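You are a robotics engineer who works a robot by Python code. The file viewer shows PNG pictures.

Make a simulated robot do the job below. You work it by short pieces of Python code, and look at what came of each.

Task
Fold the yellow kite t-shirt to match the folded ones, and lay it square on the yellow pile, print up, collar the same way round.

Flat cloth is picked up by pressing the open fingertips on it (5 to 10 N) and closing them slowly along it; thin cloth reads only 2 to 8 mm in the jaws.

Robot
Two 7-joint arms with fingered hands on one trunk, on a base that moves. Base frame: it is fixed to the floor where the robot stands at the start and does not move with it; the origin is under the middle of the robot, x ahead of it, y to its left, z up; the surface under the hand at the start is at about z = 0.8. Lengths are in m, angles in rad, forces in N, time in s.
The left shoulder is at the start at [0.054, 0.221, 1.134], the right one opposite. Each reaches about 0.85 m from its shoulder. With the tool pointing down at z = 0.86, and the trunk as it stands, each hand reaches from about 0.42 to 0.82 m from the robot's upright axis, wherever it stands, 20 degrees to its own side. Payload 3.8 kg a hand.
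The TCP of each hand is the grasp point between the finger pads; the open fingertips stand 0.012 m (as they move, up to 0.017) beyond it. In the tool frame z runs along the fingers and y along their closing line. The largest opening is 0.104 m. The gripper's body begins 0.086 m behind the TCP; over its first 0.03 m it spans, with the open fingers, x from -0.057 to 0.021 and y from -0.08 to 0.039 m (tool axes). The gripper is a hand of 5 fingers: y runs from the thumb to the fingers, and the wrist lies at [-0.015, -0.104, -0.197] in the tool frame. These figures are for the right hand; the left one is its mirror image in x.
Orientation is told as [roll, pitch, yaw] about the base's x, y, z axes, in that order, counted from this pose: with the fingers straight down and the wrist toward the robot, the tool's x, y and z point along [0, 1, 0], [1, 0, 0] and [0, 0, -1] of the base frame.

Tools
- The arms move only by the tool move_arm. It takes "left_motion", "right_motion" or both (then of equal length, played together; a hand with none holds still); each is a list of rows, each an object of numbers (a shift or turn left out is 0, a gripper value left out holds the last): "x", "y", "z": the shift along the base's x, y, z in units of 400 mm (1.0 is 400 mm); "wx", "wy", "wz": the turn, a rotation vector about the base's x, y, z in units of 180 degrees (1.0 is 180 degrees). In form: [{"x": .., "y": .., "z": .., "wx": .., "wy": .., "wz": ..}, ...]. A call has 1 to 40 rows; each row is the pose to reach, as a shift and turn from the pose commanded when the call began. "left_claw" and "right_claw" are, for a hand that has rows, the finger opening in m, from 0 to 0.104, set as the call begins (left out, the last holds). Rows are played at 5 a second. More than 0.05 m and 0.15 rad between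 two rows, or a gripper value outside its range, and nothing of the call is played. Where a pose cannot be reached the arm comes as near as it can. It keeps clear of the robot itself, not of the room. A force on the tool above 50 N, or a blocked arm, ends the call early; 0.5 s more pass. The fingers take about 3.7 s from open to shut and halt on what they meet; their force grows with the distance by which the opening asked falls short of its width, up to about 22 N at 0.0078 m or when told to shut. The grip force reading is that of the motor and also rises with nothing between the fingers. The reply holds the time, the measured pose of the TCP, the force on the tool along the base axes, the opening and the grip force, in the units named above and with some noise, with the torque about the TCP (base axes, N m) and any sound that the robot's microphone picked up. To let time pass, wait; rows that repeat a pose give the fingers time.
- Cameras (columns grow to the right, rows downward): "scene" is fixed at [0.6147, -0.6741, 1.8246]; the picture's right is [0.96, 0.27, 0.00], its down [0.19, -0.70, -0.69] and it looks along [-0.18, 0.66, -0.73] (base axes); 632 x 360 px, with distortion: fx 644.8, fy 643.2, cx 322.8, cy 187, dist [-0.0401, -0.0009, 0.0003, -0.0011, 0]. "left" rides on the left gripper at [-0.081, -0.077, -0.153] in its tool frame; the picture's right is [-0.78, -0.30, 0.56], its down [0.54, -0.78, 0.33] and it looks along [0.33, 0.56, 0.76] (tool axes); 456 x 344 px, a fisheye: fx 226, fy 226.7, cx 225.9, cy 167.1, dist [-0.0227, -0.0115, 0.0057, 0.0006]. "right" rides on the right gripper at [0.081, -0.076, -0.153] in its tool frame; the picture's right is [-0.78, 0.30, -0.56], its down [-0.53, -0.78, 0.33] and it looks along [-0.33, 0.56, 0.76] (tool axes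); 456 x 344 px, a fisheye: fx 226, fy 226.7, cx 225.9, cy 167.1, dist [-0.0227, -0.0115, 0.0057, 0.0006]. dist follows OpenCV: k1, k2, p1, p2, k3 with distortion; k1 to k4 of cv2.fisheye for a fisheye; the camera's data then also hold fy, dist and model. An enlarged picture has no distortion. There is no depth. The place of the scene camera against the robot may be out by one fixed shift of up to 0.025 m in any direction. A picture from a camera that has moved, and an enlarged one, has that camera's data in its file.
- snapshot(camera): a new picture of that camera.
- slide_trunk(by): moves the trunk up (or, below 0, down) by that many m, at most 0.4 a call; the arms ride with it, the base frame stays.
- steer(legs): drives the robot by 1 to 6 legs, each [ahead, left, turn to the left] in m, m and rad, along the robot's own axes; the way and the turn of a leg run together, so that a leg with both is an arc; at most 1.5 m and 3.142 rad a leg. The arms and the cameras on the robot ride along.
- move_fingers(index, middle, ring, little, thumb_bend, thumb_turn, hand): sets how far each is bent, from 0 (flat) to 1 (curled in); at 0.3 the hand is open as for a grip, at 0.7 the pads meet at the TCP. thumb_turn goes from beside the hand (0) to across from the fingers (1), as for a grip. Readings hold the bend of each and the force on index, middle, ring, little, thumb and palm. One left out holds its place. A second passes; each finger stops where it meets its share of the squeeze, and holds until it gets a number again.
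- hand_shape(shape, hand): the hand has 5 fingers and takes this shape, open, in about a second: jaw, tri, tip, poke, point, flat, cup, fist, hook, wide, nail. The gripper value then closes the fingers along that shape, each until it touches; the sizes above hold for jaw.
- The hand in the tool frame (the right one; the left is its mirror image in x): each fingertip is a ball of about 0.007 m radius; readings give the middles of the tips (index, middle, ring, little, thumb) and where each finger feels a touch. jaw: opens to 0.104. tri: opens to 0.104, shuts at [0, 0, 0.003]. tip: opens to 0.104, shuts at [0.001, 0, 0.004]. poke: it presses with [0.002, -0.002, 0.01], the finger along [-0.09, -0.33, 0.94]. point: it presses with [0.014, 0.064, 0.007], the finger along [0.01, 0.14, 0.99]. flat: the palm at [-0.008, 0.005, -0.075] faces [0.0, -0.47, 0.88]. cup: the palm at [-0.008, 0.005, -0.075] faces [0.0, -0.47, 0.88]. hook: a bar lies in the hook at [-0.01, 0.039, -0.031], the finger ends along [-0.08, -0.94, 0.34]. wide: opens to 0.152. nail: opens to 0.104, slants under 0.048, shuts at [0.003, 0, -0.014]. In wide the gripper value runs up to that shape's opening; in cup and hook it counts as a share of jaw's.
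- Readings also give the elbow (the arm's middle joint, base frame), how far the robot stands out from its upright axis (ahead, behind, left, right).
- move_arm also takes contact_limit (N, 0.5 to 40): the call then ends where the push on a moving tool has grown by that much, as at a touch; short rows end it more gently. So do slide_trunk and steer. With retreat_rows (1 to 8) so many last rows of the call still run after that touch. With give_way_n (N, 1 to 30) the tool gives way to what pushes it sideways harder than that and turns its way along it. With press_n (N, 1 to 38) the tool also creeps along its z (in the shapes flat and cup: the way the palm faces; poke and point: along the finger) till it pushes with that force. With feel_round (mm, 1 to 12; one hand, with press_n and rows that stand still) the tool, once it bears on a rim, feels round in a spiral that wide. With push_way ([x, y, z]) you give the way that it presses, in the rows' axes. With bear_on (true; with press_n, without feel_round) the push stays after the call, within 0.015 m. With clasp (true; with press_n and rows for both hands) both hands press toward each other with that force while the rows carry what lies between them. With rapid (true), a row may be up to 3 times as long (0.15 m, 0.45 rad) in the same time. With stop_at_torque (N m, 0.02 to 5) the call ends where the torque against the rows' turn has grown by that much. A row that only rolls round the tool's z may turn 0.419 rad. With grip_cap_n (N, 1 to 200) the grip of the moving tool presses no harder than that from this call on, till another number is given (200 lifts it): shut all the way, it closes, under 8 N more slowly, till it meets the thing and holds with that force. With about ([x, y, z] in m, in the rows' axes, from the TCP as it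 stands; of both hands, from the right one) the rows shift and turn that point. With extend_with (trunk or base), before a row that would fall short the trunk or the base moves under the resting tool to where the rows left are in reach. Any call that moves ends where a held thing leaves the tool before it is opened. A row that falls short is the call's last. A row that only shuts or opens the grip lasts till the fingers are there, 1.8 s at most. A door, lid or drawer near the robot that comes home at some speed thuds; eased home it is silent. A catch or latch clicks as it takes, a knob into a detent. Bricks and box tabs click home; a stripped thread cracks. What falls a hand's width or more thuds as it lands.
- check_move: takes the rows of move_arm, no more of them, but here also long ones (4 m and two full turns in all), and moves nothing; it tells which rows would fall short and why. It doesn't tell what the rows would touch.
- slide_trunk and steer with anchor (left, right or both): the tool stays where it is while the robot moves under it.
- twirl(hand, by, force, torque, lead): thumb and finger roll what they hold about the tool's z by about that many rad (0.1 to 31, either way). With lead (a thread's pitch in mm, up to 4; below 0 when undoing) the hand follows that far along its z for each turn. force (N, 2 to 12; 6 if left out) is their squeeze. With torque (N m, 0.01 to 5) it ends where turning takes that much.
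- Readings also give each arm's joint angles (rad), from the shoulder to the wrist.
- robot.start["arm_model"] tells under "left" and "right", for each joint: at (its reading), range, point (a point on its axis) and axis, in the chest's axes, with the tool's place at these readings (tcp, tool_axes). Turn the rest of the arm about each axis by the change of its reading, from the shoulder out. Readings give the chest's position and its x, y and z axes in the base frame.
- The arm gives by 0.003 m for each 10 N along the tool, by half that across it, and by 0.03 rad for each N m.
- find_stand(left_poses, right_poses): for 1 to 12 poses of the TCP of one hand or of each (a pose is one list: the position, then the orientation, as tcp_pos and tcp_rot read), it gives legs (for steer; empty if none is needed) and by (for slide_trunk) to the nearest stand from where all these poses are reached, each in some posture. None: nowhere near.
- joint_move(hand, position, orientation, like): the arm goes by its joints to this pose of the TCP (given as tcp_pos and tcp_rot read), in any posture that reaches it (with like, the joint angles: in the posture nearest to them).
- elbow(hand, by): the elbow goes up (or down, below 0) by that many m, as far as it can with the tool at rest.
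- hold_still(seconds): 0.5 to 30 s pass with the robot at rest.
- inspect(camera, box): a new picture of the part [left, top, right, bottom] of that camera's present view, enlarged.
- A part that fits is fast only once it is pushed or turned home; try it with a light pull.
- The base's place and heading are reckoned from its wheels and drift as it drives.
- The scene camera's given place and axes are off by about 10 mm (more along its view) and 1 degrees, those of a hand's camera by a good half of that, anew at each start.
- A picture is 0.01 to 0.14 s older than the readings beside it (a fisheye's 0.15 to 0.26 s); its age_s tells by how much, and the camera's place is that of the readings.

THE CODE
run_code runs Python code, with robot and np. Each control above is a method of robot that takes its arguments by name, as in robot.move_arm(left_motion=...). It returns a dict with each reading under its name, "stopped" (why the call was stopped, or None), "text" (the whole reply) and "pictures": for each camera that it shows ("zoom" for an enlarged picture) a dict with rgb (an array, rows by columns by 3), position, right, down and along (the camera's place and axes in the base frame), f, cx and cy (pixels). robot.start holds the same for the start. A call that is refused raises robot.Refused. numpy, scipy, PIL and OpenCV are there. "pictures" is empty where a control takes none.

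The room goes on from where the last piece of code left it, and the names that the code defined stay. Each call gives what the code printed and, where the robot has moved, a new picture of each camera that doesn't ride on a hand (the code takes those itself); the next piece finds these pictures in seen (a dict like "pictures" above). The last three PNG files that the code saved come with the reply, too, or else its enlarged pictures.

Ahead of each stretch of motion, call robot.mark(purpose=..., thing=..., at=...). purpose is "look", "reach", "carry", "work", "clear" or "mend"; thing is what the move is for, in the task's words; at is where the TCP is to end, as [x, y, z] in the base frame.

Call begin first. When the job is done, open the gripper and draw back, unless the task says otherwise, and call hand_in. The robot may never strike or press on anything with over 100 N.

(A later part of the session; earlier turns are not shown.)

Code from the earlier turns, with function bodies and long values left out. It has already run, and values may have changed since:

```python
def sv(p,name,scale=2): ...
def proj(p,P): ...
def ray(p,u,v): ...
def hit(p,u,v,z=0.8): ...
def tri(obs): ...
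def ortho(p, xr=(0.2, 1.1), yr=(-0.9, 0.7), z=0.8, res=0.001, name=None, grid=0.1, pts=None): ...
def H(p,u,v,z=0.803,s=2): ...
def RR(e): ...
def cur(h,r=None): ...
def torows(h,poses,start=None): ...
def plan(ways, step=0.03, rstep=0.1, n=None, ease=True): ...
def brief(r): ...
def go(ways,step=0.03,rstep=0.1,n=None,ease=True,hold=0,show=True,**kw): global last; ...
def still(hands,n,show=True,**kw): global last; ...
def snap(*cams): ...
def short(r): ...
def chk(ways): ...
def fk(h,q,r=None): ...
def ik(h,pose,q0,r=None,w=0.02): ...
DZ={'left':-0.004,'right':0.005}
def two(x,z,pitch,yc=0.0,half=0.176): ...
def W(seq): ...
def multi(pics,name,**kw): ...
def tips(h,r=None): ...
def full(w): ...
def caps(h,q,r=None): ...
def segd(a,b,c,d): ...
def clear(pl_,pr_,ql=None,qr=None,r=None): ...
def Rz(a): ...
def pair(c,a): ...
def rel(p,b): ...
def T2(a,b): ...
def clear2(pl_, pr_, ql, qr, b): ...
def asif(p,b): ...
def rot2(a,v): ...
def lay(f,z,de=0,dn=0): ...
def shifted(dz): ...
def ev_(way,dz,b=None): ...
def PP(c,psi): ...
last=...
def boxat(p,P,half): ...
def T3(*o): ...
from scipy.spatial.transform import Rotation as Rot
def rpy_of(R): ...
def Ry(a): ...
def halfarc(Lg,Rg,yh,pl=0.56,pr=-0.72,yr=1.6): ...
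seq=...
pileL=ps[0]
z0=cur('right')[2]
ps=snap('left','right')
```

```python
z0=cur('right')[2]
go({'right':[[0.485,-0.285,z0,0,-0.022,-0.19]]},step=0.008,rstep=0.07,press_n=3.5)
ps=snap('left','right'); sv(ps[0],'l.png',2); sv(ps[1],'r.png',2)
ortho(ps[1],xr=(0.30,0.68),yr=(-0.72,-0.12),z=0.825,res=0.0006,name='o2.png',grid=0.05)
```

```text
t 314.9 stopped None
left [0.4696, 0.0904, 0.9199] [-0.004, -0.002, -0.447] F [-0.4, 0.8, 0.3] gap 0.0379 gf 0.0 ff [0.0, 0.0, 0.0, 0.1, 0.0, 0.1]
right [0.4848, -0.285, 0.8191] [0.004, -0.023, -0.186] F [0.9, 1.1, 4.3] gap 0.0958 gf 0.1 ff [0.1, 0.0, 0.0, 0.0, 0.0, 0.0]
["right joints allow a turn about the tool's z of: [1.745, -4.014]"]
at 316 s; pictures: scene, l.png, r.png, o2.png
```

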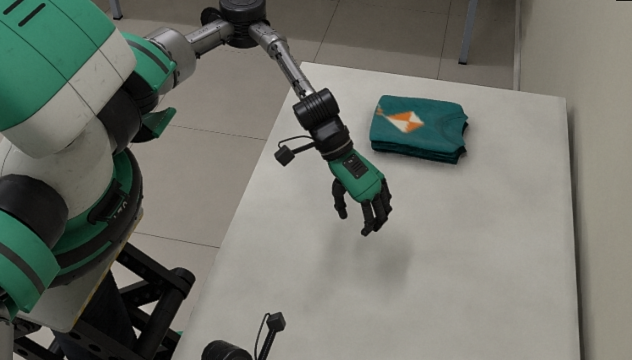

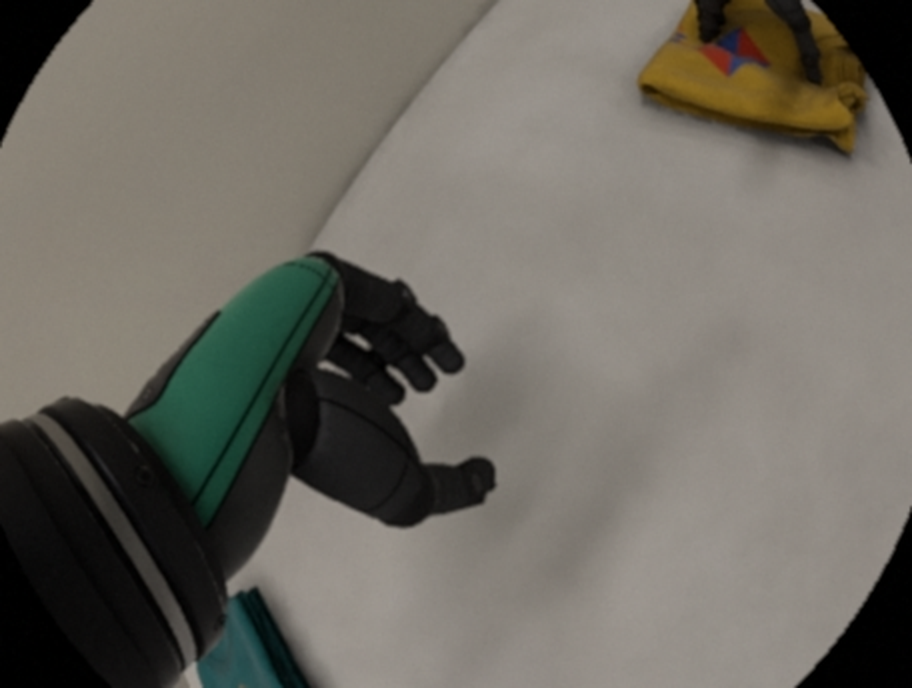

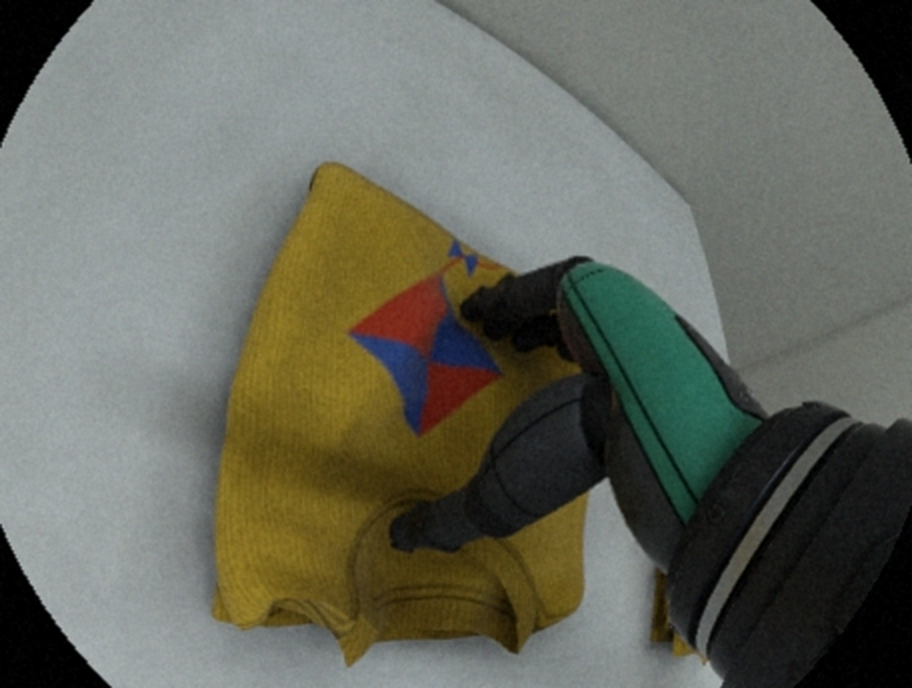

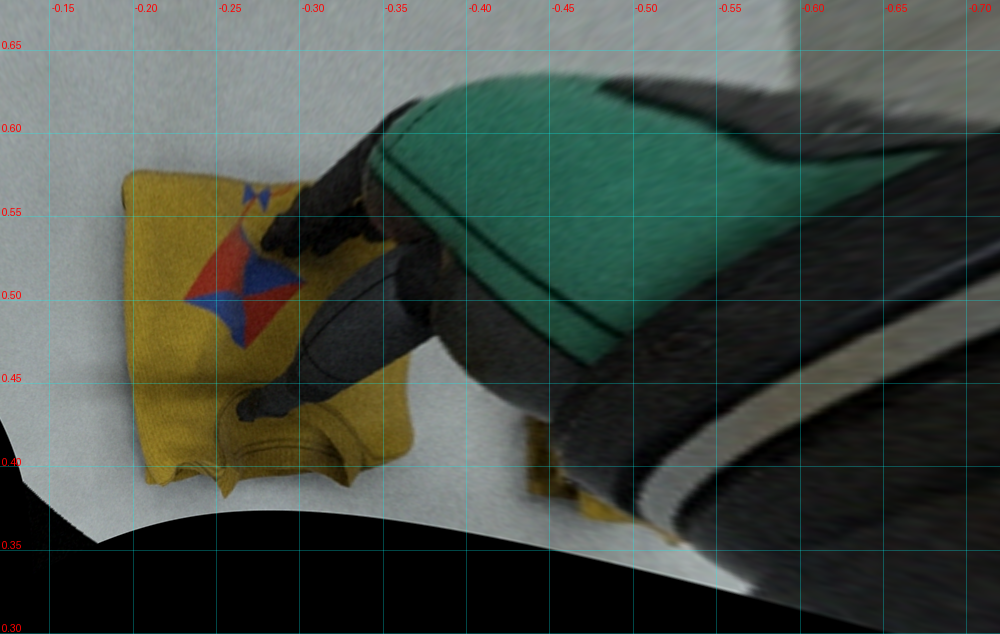

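```python
def Rof(r): return Rot.from_euler('xyz',r).as_matrix()
def tilt(r,p,yaw=0): return rpy_of(Rz(yaw)@Ry(p)@Rof(r))
rL=[-0.15,0,-0.42]; rR=[0.15,0,0.54]
def pp(x,yc,z,p,half=0.057,psi=0.06):
    d=np.array([-np.sin(psi),np.cos(psi)])*half
    return ([x+d[0],yc+d[1],z+DZ['left']]+tilt(rL,p,psi-0.06),[x-d[0],yc-d[1],z+DZ['right']]+tilt(rR,p,psi-0.06))
full=[pp(0.412,-0.288,0.88,0),pp(0.412,-0.288,0.816,0),pp(0.47,-0.285,0.93,-0.15),pp(0.57,-0.29,1.05,-0.25),pp(0.58,-0.45,1.08,-0.25),pp(0.585,-0.568,1.07,-0.25),pp(0.58,-0.568,1.02,-0.25),pp(0.47,-0.576,0.96,-0.35),pp(0.375,-0.583,0.865,-0.4),pp(0.32,-0.586,0.86,-0.3)]
b0=np.array(last['robot x, y, heading']); print(b0)
for bx,by in ((-0.085,-0.43),(-0.12,-0.43),(-0.15,-0.43)):
    sh=np.array([b0[0]-bx,b0[1]-by,0,0,0,0])
    s2=[(list(np.array(L)+sh),list(np.array(R_)+sh)) for L,R_ in full]
    c=chk(W(s2)); print(bx,by,c['text'][:420].replace('\n',' | '))
q=(None,None)
for L,R_ in s2: q=clear(L,R_,*q)
```

```text
[-0.0015 -0.103  -0.002 ]
every row is in reach
-0.085 -0.43 every row is in reach | left fingertips at the last pose, as now bent (base frame): [[0.422, -0.22, 0.86], [0.43, -0.204, 0.859], [0.437, -0.189, 0.863], [0.442, -0.174, 0.875], [0.377, -0.192, 0.846]] | right fingertips at the last pose, as now bent (base frame): [[0.453, -0.281, 0.875], [0.462, -0.295, 0.874], [0.471, -0.31, 0.878], [0.472, -0.327, 0.896], [0.36, -0.344, 0.848]]
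every row is in reach
-0.12 -0.43 every row is in reach | left fingertips at the last pose, as now bent (base frame): [[0.457, -0.22, 0.86], [0.465, -0.204, 0.859], [0.472, -0.189, 0.863], [0.477, -0.174, 0.875], [0.412, -0.192, 0.846]] | right fingertips at the last pose, as now bent (base frame): [[0.488, -0.281, 0.875], [0.497, -0.295, 0.874], [0.506, -0.31, 0.878], [0.507, -0.327, 0.896], [0.395, -0.344, 0.848]]
every row is in reach
-0.15 -0.43 every row is in reach | left fingertips at the last pose, as now bent (base frame): [[0.487, -0.22, 0.86], [0.495, -0.204, 0.859], [0.502, -0.189, 0.863], [0.507, -0.174, 0.875], [0.442, -0.192, 0.846]] | right fingertips at the last pose, as now bent (base frame): [[0.518, -0.281, 0.875], [0.527, -0.295, 0.874], [0.536, -0.31, 0.878], [0.537, -0.327, 0.896], [0.425, -0.344, 0.848]]
  err 0.0 0.0 qL [ 1.47  1.09 -1.44  1.78  1.37 -0.84  0.35] qR [ 1.27  0.27 -1.15  1.47  0.89 -1.16  0.58] [(0.035, 'cam', 'cam'), (0.049, 'stalk', 'cam'), (0.05, 'cam', 'stalk')]
  err 0.0 0.0 qL [ 1.37  1.05 -1.49  1.71  1.3  -0.71  0.34] qR [ 1.18  0.27 -1.2   1.41  0.82 -1.04  0.56] [(0.035, 'cam', 'cam'), (0.049, 'stalk', 'cam'), (0.05, 'cam', 'stalk')]
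  err 0.0 0.0 qL [ 1.52  1.02 -1.4   1.65  1.36 -0.8   0.28] qR [ 1.37  0.21 -1.12  1.33  0.86 -1.09  0.49] [(0.035, 'cam', 'cam'), (0.049, 'stalk', 'cam'), (0.05, 'cam', 'stalk')]
  err 0.0 0.0 qL [ 1.71  0.71 -1.3   1.17  1.49 -0.93  0.02] qR [ 1.68 -0.07 -0.99  0.66  1.02 -1.02  0.09] [(0.035, 'cam', 'cam'), (0.049, 'stalk', 'cam'), (0.05, 'cam', 'stalk')]
  err 0.0 0.0 qL [ 1.82  0.35 -1.37  1.01  1.35 -0.95  0.28] qR [ 1.64  0.28 -0.88  0.89  1.15 -1.15 -0.09] [(0.035, 'cam', 'cam'), (0.049, 'stalk', 'cam'), (0.05, 'cam', 'stalk')]
  err 0.0 0.0 qL [ 1.84 -0.03 -1.41  0.64  1.31 -0.91  0.31] qR [ 1.61  0.44 -0.8   0.84  1.26 -1.19 -0.33] [(0.035, 'cam', 'cam'), (0.049, 'stalk', 'cam'), (0.05, 'cam', 'stalk')]
  err 0.0 0.0 qL [ 1.76  0.03 -1.46  0.78  1.24 -0.84  0.42] qR [ 1.48  0.5  -0.8   0.95  1.25 -1.12 -0.31] [(0.035, 'cam', 'cam'), (0.049, 'stalk', 'cam'), (0.05, 'cam', 'stalk')]
  err 0.0 0.0 qL [ 1.59  0.34 -1.48  1.55  0.68 -0.97  1.  ] qR [ 1.07  0.93 -0.75  1.72  1.18 -0.93  0.  ] [(0.035, 'cam', 'cam'), (0.049, 'stalk', 'cam'), (0.05, 'cam', 'stalk')]
  err 0.0 0.0 qL [ 1.37  0.4  -1.59  1.86  0.25 -1.09  1.3 ] qR [ 0.67  1.25 -0.75  2.07  0.94 -0.56  0.27] [(0.035, 'cam', 'cam'), (0.049, 'stalk', 'cam'), (0.05, 'cam', 'stalk')]
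  err 0.0 0.0 qL [ 1.36  0.41 -1.59  1.99  0.32 -1.21  1.33] qR [ 0.61  1.41 -0.76  2.21  0.98 -0.55  0.37] [(0.035, 'cam', 'cam'), (0.049, 'stalk', 'cam'), (0.05, 'cam', 'stalk')]
at 319 s; pictures: scene
```

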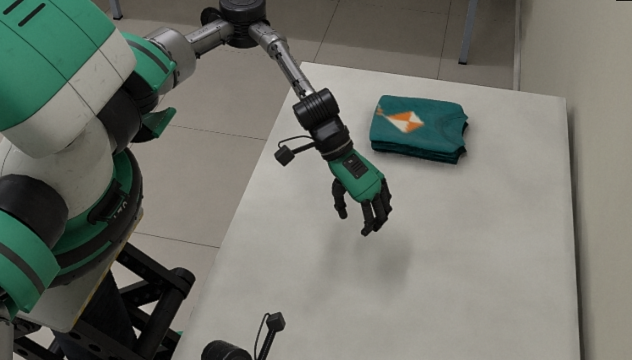

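```python
for u,v in ((800,57),(740,72),(905,20),(880,200)):
    print(np.round(hit(pileL,u/2,v/2,0.0),2))
print(last['stands out'])
ortho(pileL,xr=(-0.8,0.7),yr=(-1.9,0.0),z=0.0,res=0.003,name='o1.png',grid=0.2)
```

```text
[-0.34 -1.44  0.  ]
[-0.09 -1.43  0.  ]
[-0.96 -1.57  0.  ]
[-0.3  -0.87  0.  ]
[0.56, 0.33, 0.56, 0.52]
at 319 s; pictures: o1.png
```

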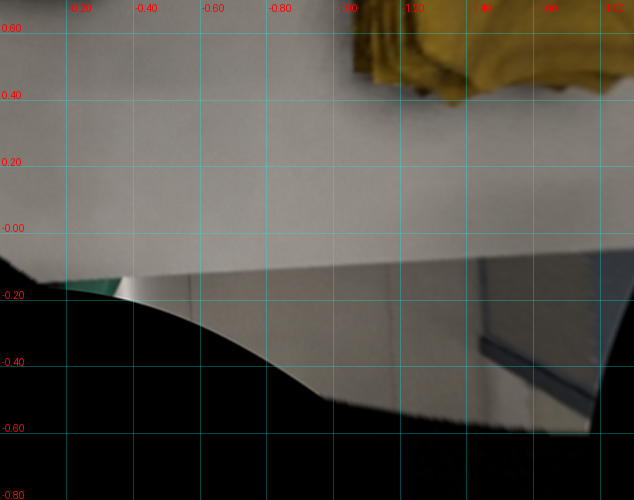

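```python
rL=[-0.18,0,-0.42]; rR=[0.18,0,0.54]
robot.mark(purpose='reach',thing='yellow kite t-shirt',at=[0.41,-0.35,0.89])
Lc=cur('left')
ways=W([([0.48,0.10,0.918,-0.04,0,-0.44],[0.483,-0.287,0.868,0,-0.02,-0.17]),
        ([0.495,0.12,0.912,-0.12,0,-0.43],[0.45,-0.32,0.897,0.09,0,0.2]),
        ([0.512,0.135,0.905]+rL,[0.41,-0.352,0.895]+rR)])
c=chk(ways); print(c['text'][:60])
go(ways,step=0.025,rstep=0.1,right_claw=0.04,show=False)
last=robot.steer(legs=[[-0.108,-0.327,0.0]],anchor='right',contact_limit=30)
brief(last); print(last['robot x, y, heading'])
ps=snap('left','right'); sv(ps[0],'l.png',2); sv(ps[1],'r.png',2)
```

```text
every row is in reach
every row is in reach
left fingertips at the last pose, as n
t 329.0 stopped None
left [0.4009, -0.1972, 0.9053] [-0.171, 0.0, -0.433] F [-0.4, 0.6, -0.2] gap 0.0379 gf 0.0 ff [0.0, 0.0, 0.0, 0.0, 0.0, 0.1]
right [0.4067, -0.3579, 0.8931] [0.178, 0.011, 0.531] F [0.4, 0.4, -0.6] gap 0.0408 gf 0.1 ff [0.0, 0.0, 0.0, 0.0, 0.0, 0.0]
[-0.116, -0.4249, -0.015]
at 329 s; pictures: scene, l.png, r.png
```

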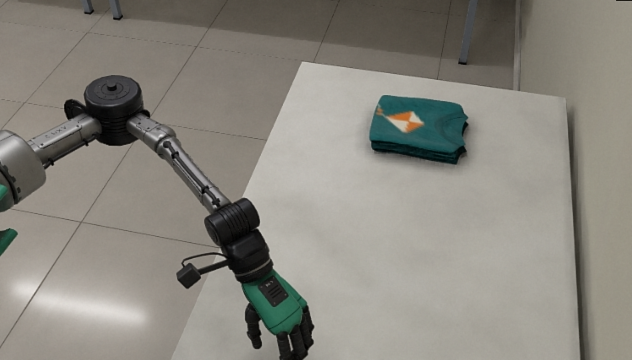

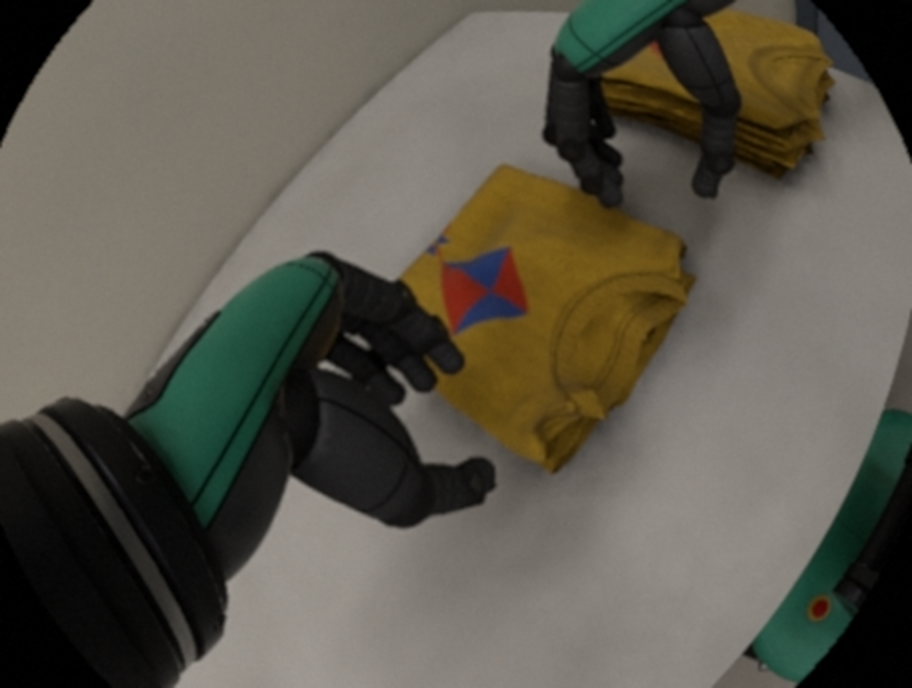

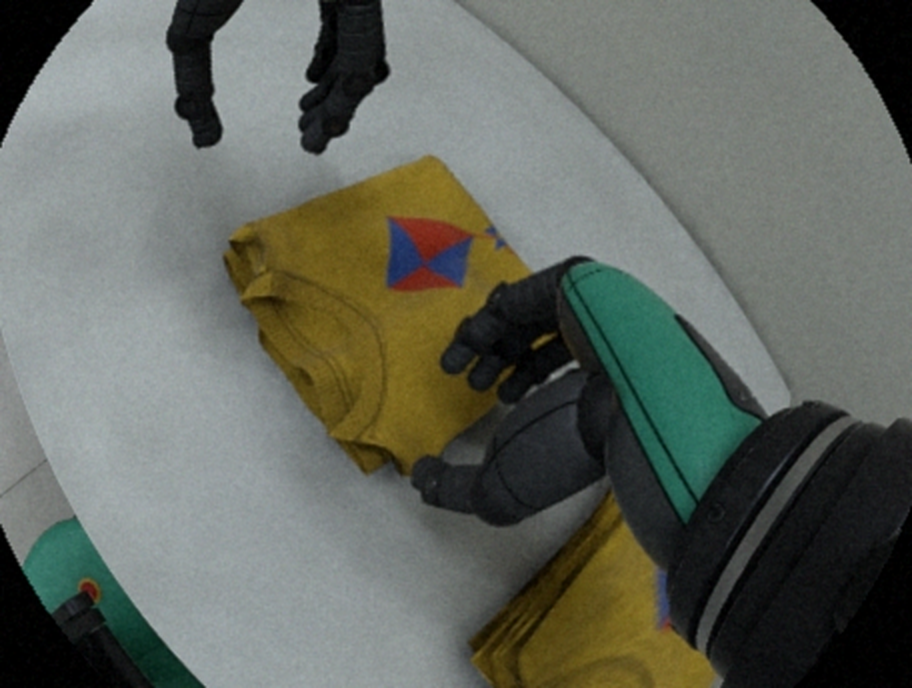

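```python
zl=robot.inspect(camera='left',box=[245,105,375,245])['pictures']['zoom']; sv(zl,'zl.png',2)
zr=robot.inspect(camera='right',box=[100,100,230,250])['pictures']['zoom']; sv(zr,'zr.png',2)
a=ortho(zl,xr=(0.36,0.48),yr=(-0.41,-0.17),z=0.803,res=0.00025,name='o1.png',grid=0.02)
```

```text
at 329 s; pictures: zl.png, zr.png, o1.png
```

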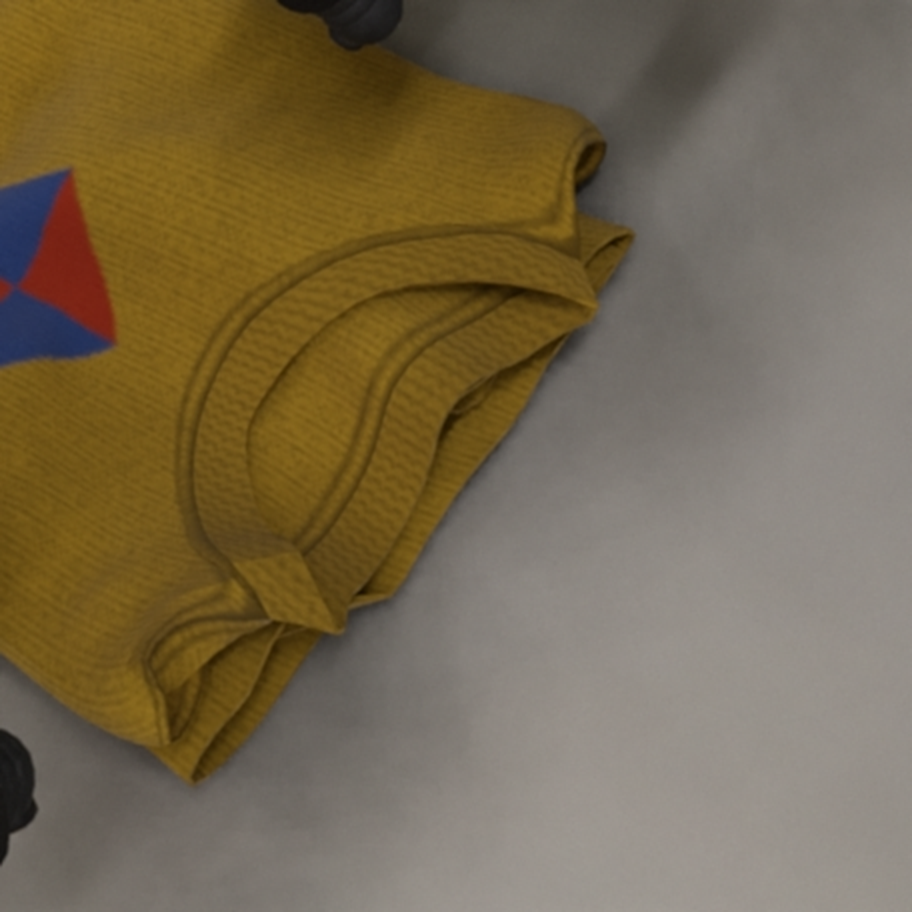

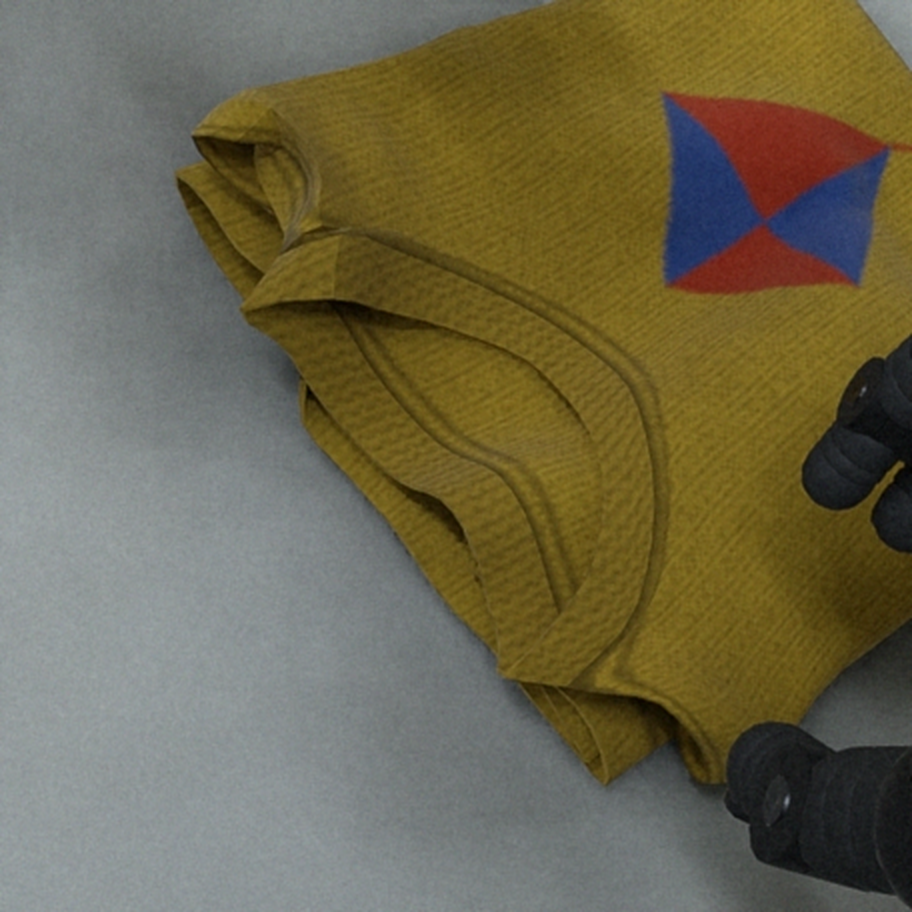

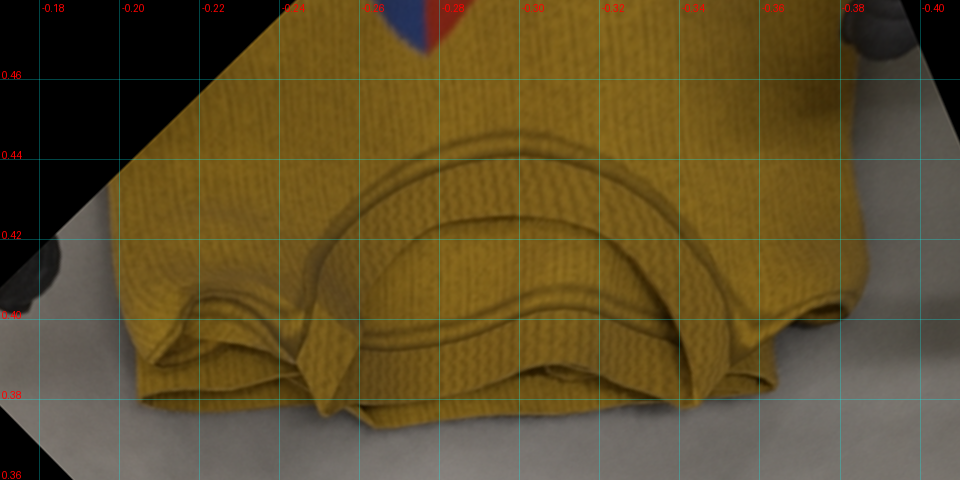

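```python
for nm,a,b in (('hem L',(196,783),(177,177)),('hem R',(633,233),(605,783)),('sh L',(166,742),(193,135)),('sh R',(603,147),(712,780)),('neck L',(343,630),(243,311)),('neck R',(596,308),(503,673)),('kite top',(116,342),(667,288))):
    P,e=T3((zl,)+a,(zr,)+b); print(nm,np.round(P,4),np.round(e,4),' L-only',np.round(hit(zl,a[0]/2,a[1]/2,P[2]-0.004),3),' R-only',np.round(hit(zr,b[0]/2,b[1]/2,P[2]+0.005),3))
print('kite bottom',T3((ps[0],442,263),(ps[1],473,236)))
print('fold R (L cam)',np.round(hit(ps[0],251,82,0.815),3),'fold L (R cam)',np.round(hit(ps[1],216,77.5,0.824),3))
multi(ps,'m.png',xr=(0.30,0.62),yr=(-0.72,-0.15),z=0.825,res=0.001,grid=0.05)
```

```text
hem L [ 0.3758 -0.2063  0.8265] [0.0029 0.0029]  L-only [ 0.374 -0.206  0.822]  R-only [ 0.378 -0.209  0.832]
hem R [ 0.3829 -0.359   0.812 ] [0.0024 0.0024]  L-only [ 0.381 -0.361  0.808]  R-only [ 0.384 -0.359  0.817]
sh L [ 0.3795 -0.2088  0.843 ] [0.0019 0.0019]  L-only [ 0.379 -0.209  0.839]  R-only [ 0.38  -0.212  0.848]
sh R [ 0.3987 -0.3717  0.8186] [0.0031 0.0031]  L-only [ 0.397 -0.373  0.815]  R-only [ 0.4   -0.371  0.824]
neck L [ 0.3686 -0.2463  0.8413] [0.0023 0.0023]  L-only [ 0.367 -0.247  0.837]  R-only [ 0.37  -0.249  0.846]
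neck R [ 0.3734 -0.3301  0.8316] [0.0022 0.0022]  L-only [ 0.372 -0.332  0.828]  R-only [ 0.374 -0.33   0.837]
kite top [ 0.4582 -0.2731  0.8228] [0.003 0.003]  L-only [ 0.457 -0.274  0.819]  R-only [ 0.459 -0.274  0.828]
kite bottom (array([ 0.5385, -0.2671,  0.8297]), array([0.0036, 0.0036]))
fold R (L cam) [ 0.574 -0.373  0.815] fold L (R cam) [ 0.572 -0.182  0.824]
at 329 s; pictures: m.png
```

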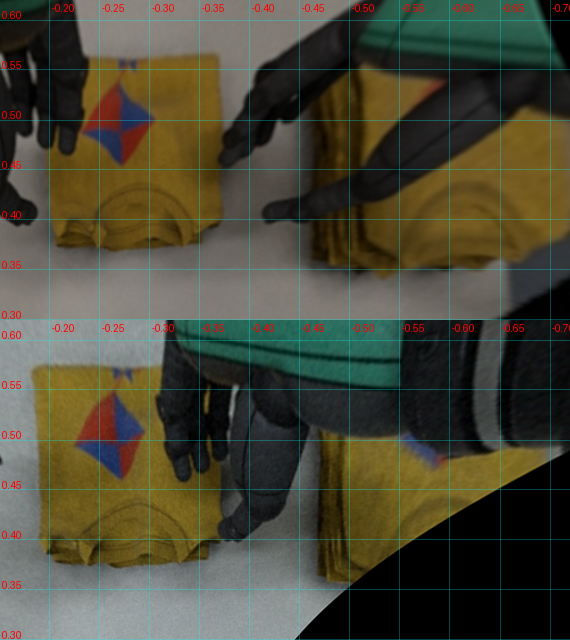

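```python
rL=[-0.18,-0.10,-0.42]; rR=[0.18,-0.10,0.50]
Lg=[0.396,-0.228,0.816]+rL; Rg=[0.402,-0.338,0.825]+rR
ways=W([([0.394,-0.226,0.86]+rL,[0.400,-0.340,0.866]+rR),(Lg,Rg)])
clear(Lg,Rg)
c=chk(ways); print(c['text'][:400])
```

```text
err 0.0 0.0 qL [ 1.3   1.25 -1.5   1.95  1.17 -0.55  0.46] qR [ 1.11  0.37 -1.25  1.69  0.64 -1.02  0.81] [(0.051, 'cam', 'cam'), (0.054, 'f1', 'f1'), (0.065, 'stalk', 'cam')]
every row is in reach
every row is in reach
left fingertips at the last pose, as now bent (base frame): [[0.419, -0.245, 0.816], [0.426, -0.23, 0.813], [0.434, -0.214, 0.814], [0.441, -0.199, 0.823], [0.371, -0.217, 0.81]]
right fingertips at the last pose, as now bent (base frame): [[0.423, -0.32, 0.825], [0.431, -0.334, 0.822], [0.44, -0.348, 0.823], [0.449, -0.363, 0.832], [0.378, -0.351, 0.819]]
at 329 s; pictures: scene
```

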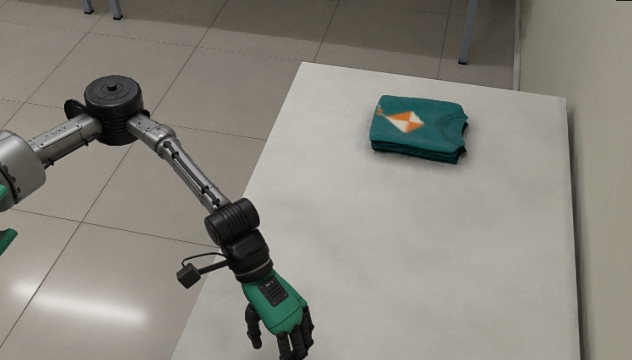

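```python
robot.mark(purpose='reach',thing='yellow kite t-shirt',at=[0.395,-0.228,0.811])
Lg=[0.395,-0.228,0.816]+rL; Rg=[0.400,-0.338,0.825]+rR
go(W([([0.393,-0.226,0.86]+rL,[0.398,-0.340,0.866]+rR),(Lg,Rg)]),step=0.015,left_claw=0.044,right_claw=0.044,show=False)
still(['left','right'],5,press_n=7)
print(np.round(tips('left'),3)); print(np.round(tips('right'),3))
ps=snap('left','right'); sv(ps[0],'l.png',2); sv(ps[1],'r.png',2)
```

```text
t 333.4 stopped None
left [0.3953, -0.2291, 0.8134] [-0.176, -0.108, -0.423] F [-0.6, 2.5, 5.4] gap 0.0424 gf 0.0 ff [0.1, 0.0, 0.0, 0.0, 0.0, 0.0]
right [0.4008, -0.3375, 0.8231] [0.178, -0.11, 0.497] F [0.7, 0.6, 5.3] gap 0.0442 gf 0.0 ff [0.1, 0.1, 0.0, 0.1, 0.1, 0.1]
["left joints allow a turn about the tool's z of: [0.0, -2.618]", "right joints allow a turn about the tool's z of: [2.269, -2.094]"]
[[ 0.419 -0.247  0.813]
 [ 0.425 -0.231  0.81 ]
 [ 0.434 -0.216  0.812]
 [ 0.441 -0.201  0.822]
 [ 0.368 -0.216  0.807]]
[[ 0.423 -0.318  0.823]
 [ 0.432 -0.333  0.82 ]
 [ 0.439 -0.347  0.822]
 [ 0.448 -0.362  0.831]
 [ 0.375 -0.351  0.817]]
at 334 s; pictures: scene, l.png, r.png
```

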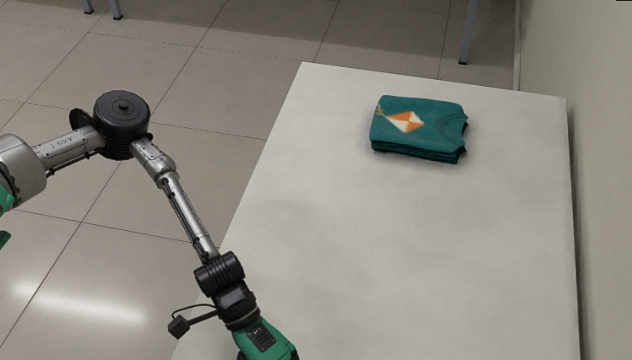

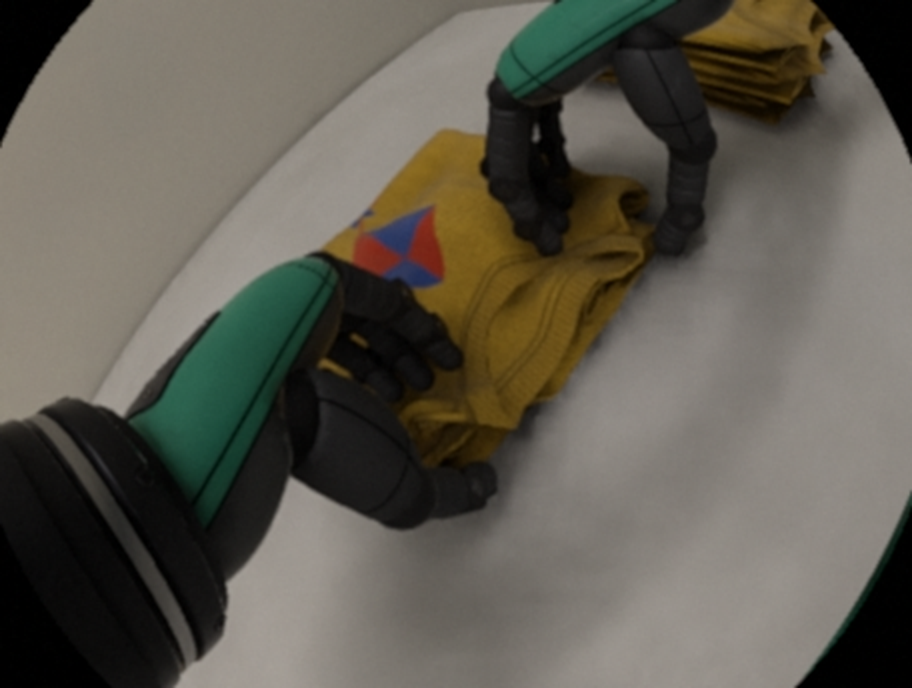

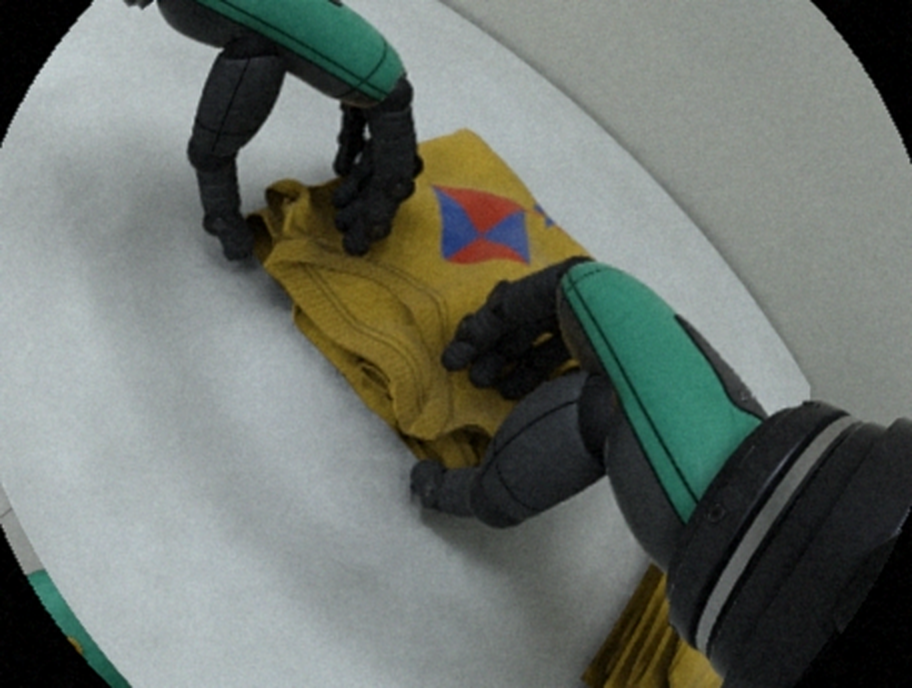

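```python
zl=robot.inspect(camera='left',box=[270,70,370,150])['pictures']['zoom']; sv(zl,'zl.png',2)
zr=robot.inspect(camera='right',box=[90,70,190,160])['pictures']['zoom']; sv(zr,'zr.png',2)
print(last['left_torque'],last['right_torque'])
```

```text
[-0.18, -0.2, -0.04] [-0.05, -0.13, -0.02]
at 335 s; pictures: zl.png, zr.png
```

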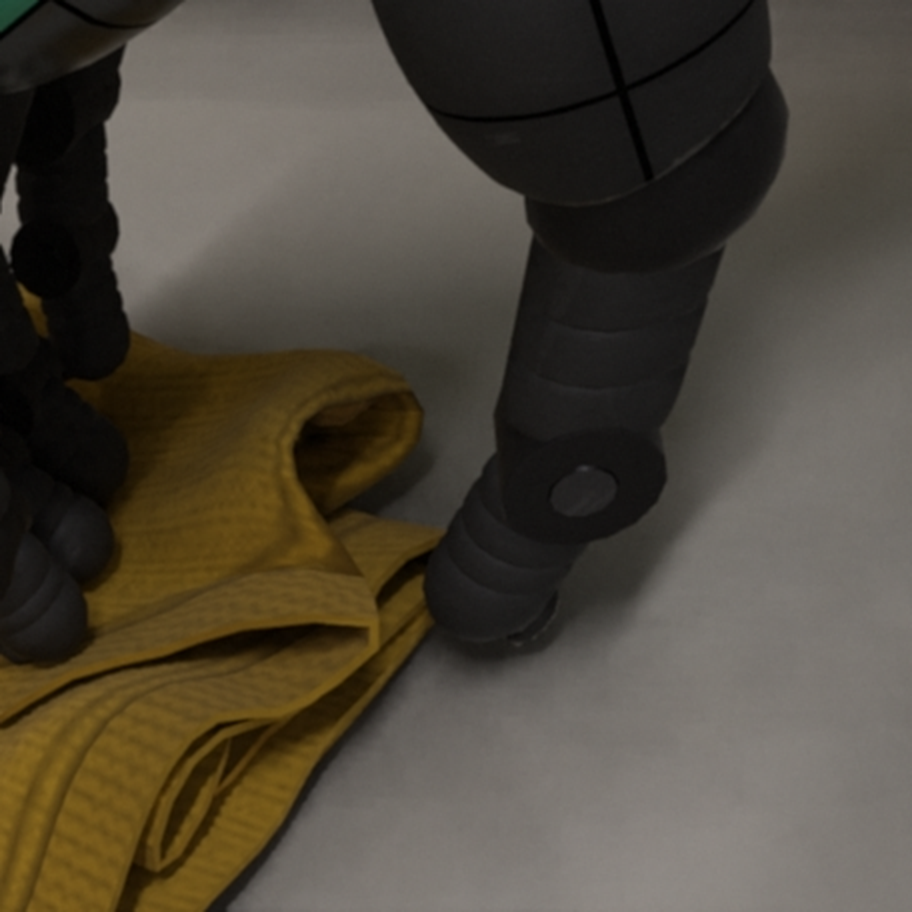

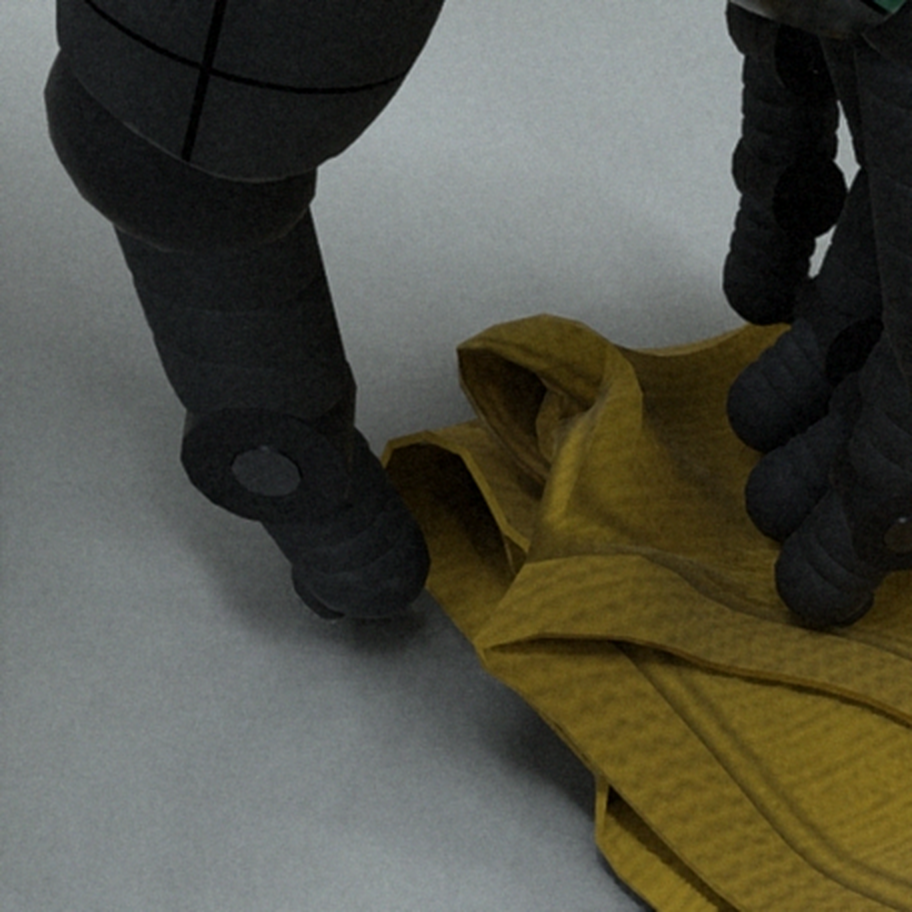

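```python
L0=cur('left'); R0=cur('right')
rL=[-0.18,-0.165,-0.42]; rR=[0.18,-0.165,0.50]
go(W([(list(L0[:3])+rL,list(R0[:3])+rR)]),n=2,hold=3,press_n=7)
print(last['left_torque'],last['right_torque'])
print(np.round(tips('left'),4)[[1,4]]); print(np.round(tips('right'),4)[[1,4]])
```

```text
t 336.8 stopped None
left [0.3949, -0.2294, 0.812] [-0.182, -0.159, -0.419] F [-0.5, 2.3, 6.3] gap 0.0433 gf 0.0 ff [0.0, 0.0, 0.1, 0.0, 2.5, 0.0]
right [0.4001, -0.338, 0.8221] [0.178, -0.16, 0.501] F [0.1, 0.2, 7.6] gap 0.0433 gf 0.1 ff [0.0, 0.0, 0.0, 0.0, 3.1, 0.0]
["left joints allow a turn about the tool's z of: [0.0, -2.618]", "right joints allow a turn about the tool's z of: [2.443, -2.269]"]
[-0.06, -0.09, -0.04] [-0.14, -0.05, -0.07]
[[ 0.4271 -0.2327  0.8107]
 [ 0.3683 -0.2171  0.8041]]
[[ 0.4315 -0.3331  0.8207]
 [ 0.3742 -0.3514  0.8142]]
at 337 s; pictures: scene
```

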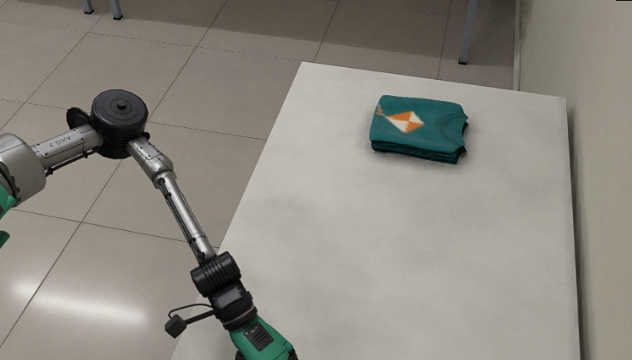

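```python
L0=cur('left'); R0=cur('right')
rL=[-0.18,-0.28,-0.42]; rR=[0.18,-0.28,0.50]
go(W([(list(L0[:3])+rL,list(R0[:3])+rR)]),n=8,hold=3,ease=False,press_n=7,left_claw=0,right_claw=0)
print(np.round(tips('left'),4)[[0,1,4]]); print(np.round(tips('right'),4)[[0,1,4]])
ps=snap('left','right'); sv(ps[0],'l.png',2)
zl=robot.inspect(camera='left',box=[250,70,370,170])['pictures']['zoom']; sv(zl,'zl.png',2)
zr=robot.inspect(camera='right',box=[90,70,210,180])['pictures']['zoom']; sv(zr,'zr.png',2)
```

```text
t 339.8 stopped None
left [0.3957, -0.2315, 0.8125] [-0.183, -0.288, -0.422] F [1.9, -0.9, 7.2] gap 0.0027 gf 21.7 ff [0.0, 0.1, 0.0, 0.0, 0.0, 0.0]
right [0.3996, -0.3362, 0.8217] [0.185, -0.281, 0.501] F [0.3, 2.5, 7.4] gap 0.0015 gf 22.1 ff [0.0, 0.0, 0.0, 0.0, 0.0, 0.0]
["left joints allow a turn about the tool's z of: [0.0, -2.618]", "right joints allow a turn about the tool's z of: [1.92, -0.524]"]
[[ 0.3991 -0.2419  0.8103]
 [ 0.4112 -0.2272  0.8115]
 [ 0.3879 -0.2296  0.8089]]
[[ 0.4061 -0.3261  0.8205]
 [ 0.4182 -0.3378  0.8223]
 [ 0.3953 -0.3388  0.8169]]
at 341 s; pictures: scene, l.png, zl.png, zr.png
```

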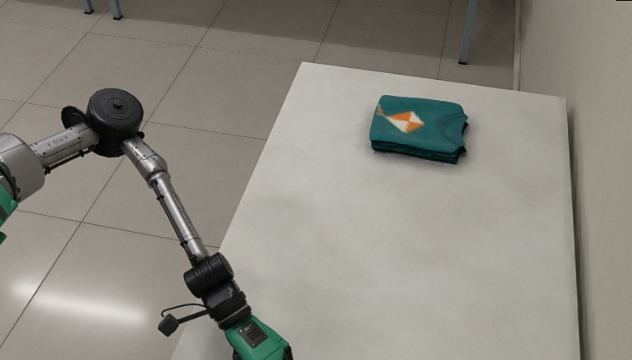

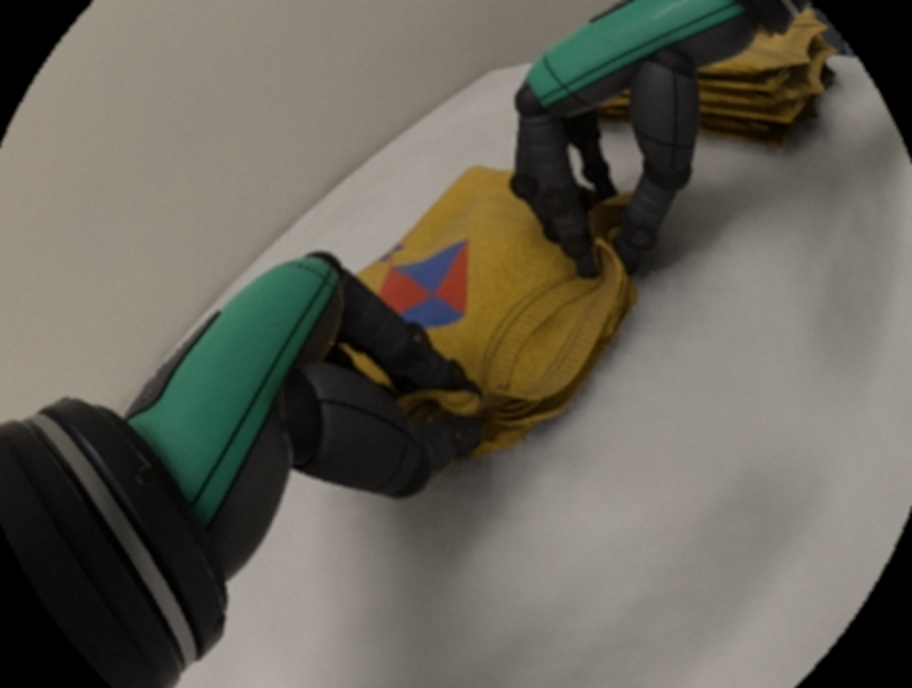

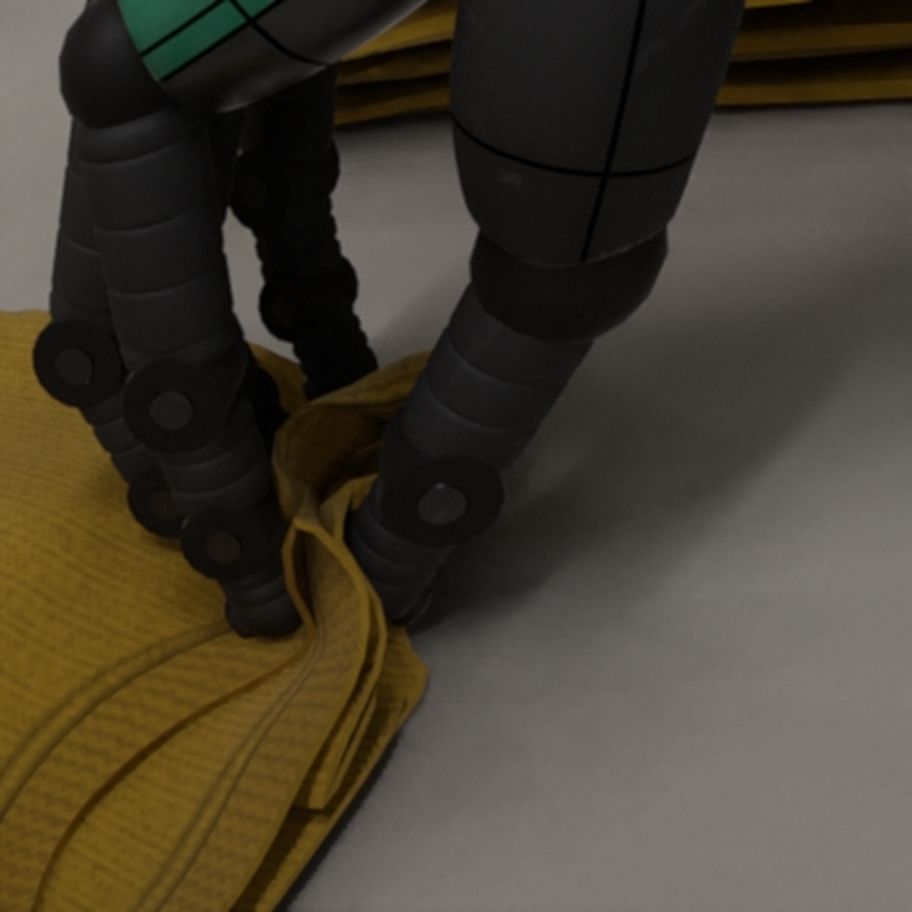

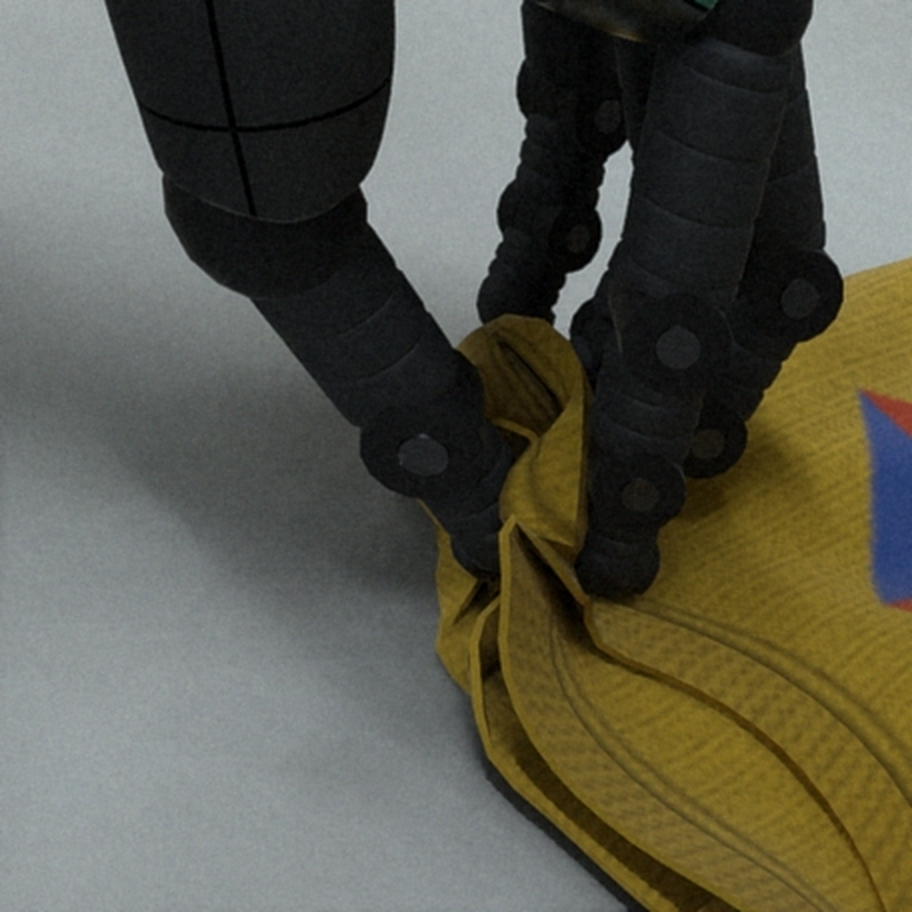

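```python
robot.mark(purpose='carry',thing='yellow kite t-shirt',at=[0.44,-0.23,0.90])
GL=cur('left').copy(); GR=cur('right').copy()
C0=(GL[:3]+GR[:3])/2
def hold(c,p=0.0,yaw=0.0,spread=0.0):
    out=[]
    for G,sg in ((GL,1),(GR,-1)):
        d=G[:3]-C0; dz=d[2]; d=np.array([d[0],d[1]+sg*spread/2,0])
        out.append(list(np.array(c)+Rz(yaw)@d+[0,0,dz])+tilt(G[3:],p,yaw))
    return tuple(out)
print(C0)
ways=W([hold(C0+[0.002,0,0.025]),hold(C0+[0.025,0,0.075])])
c=chk(ways); print(c['text'][:60])
go(ways,step=0.012,hold=1)
ps=snap('left','right'); sv(ps[0],'l.png',2)
zl=robot.inspect(camera='left',box=[230,80,380,250])['pictures']['zoom']; sv(zl,'zl.png',2)
zr=robot.inspect(camera='right',box=[80,80,240,260])['pictures']['zoom']; sv(zr,'zr.png',2)
```

```text
[ 0.39765 -0.28385  0.8171 ]
every row is in reach
every row is in reach
left fingertips at the last pose, as n
t 343.8 stopped None
left [0.4204, -0.2298, 0.8823] [-0.183, -0.279, -0.419] F [0.2, 0.4, -0.7] gap 0.0029 gf 21.8 ff [0.0, 0.0, 0.1, 0.0, 0.0, 0.0]
right [0.4261, -0.337, 0.8916] [0.183, -0.276, 0.501] F [0.0, 1.3, -0.8] gap 0.0011 gf 21.9 ff [0.0, 0.0, 0.0, 0.0, 0.1, 0.0]
["left joints allow a turn about the tool's z of: [0.0, -2.618]", "right joints allow a turn about the tool's z of: [2.793, -2.443]"]
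at 344 s; pictures: scene, l.png, zl.png, zr.png
```

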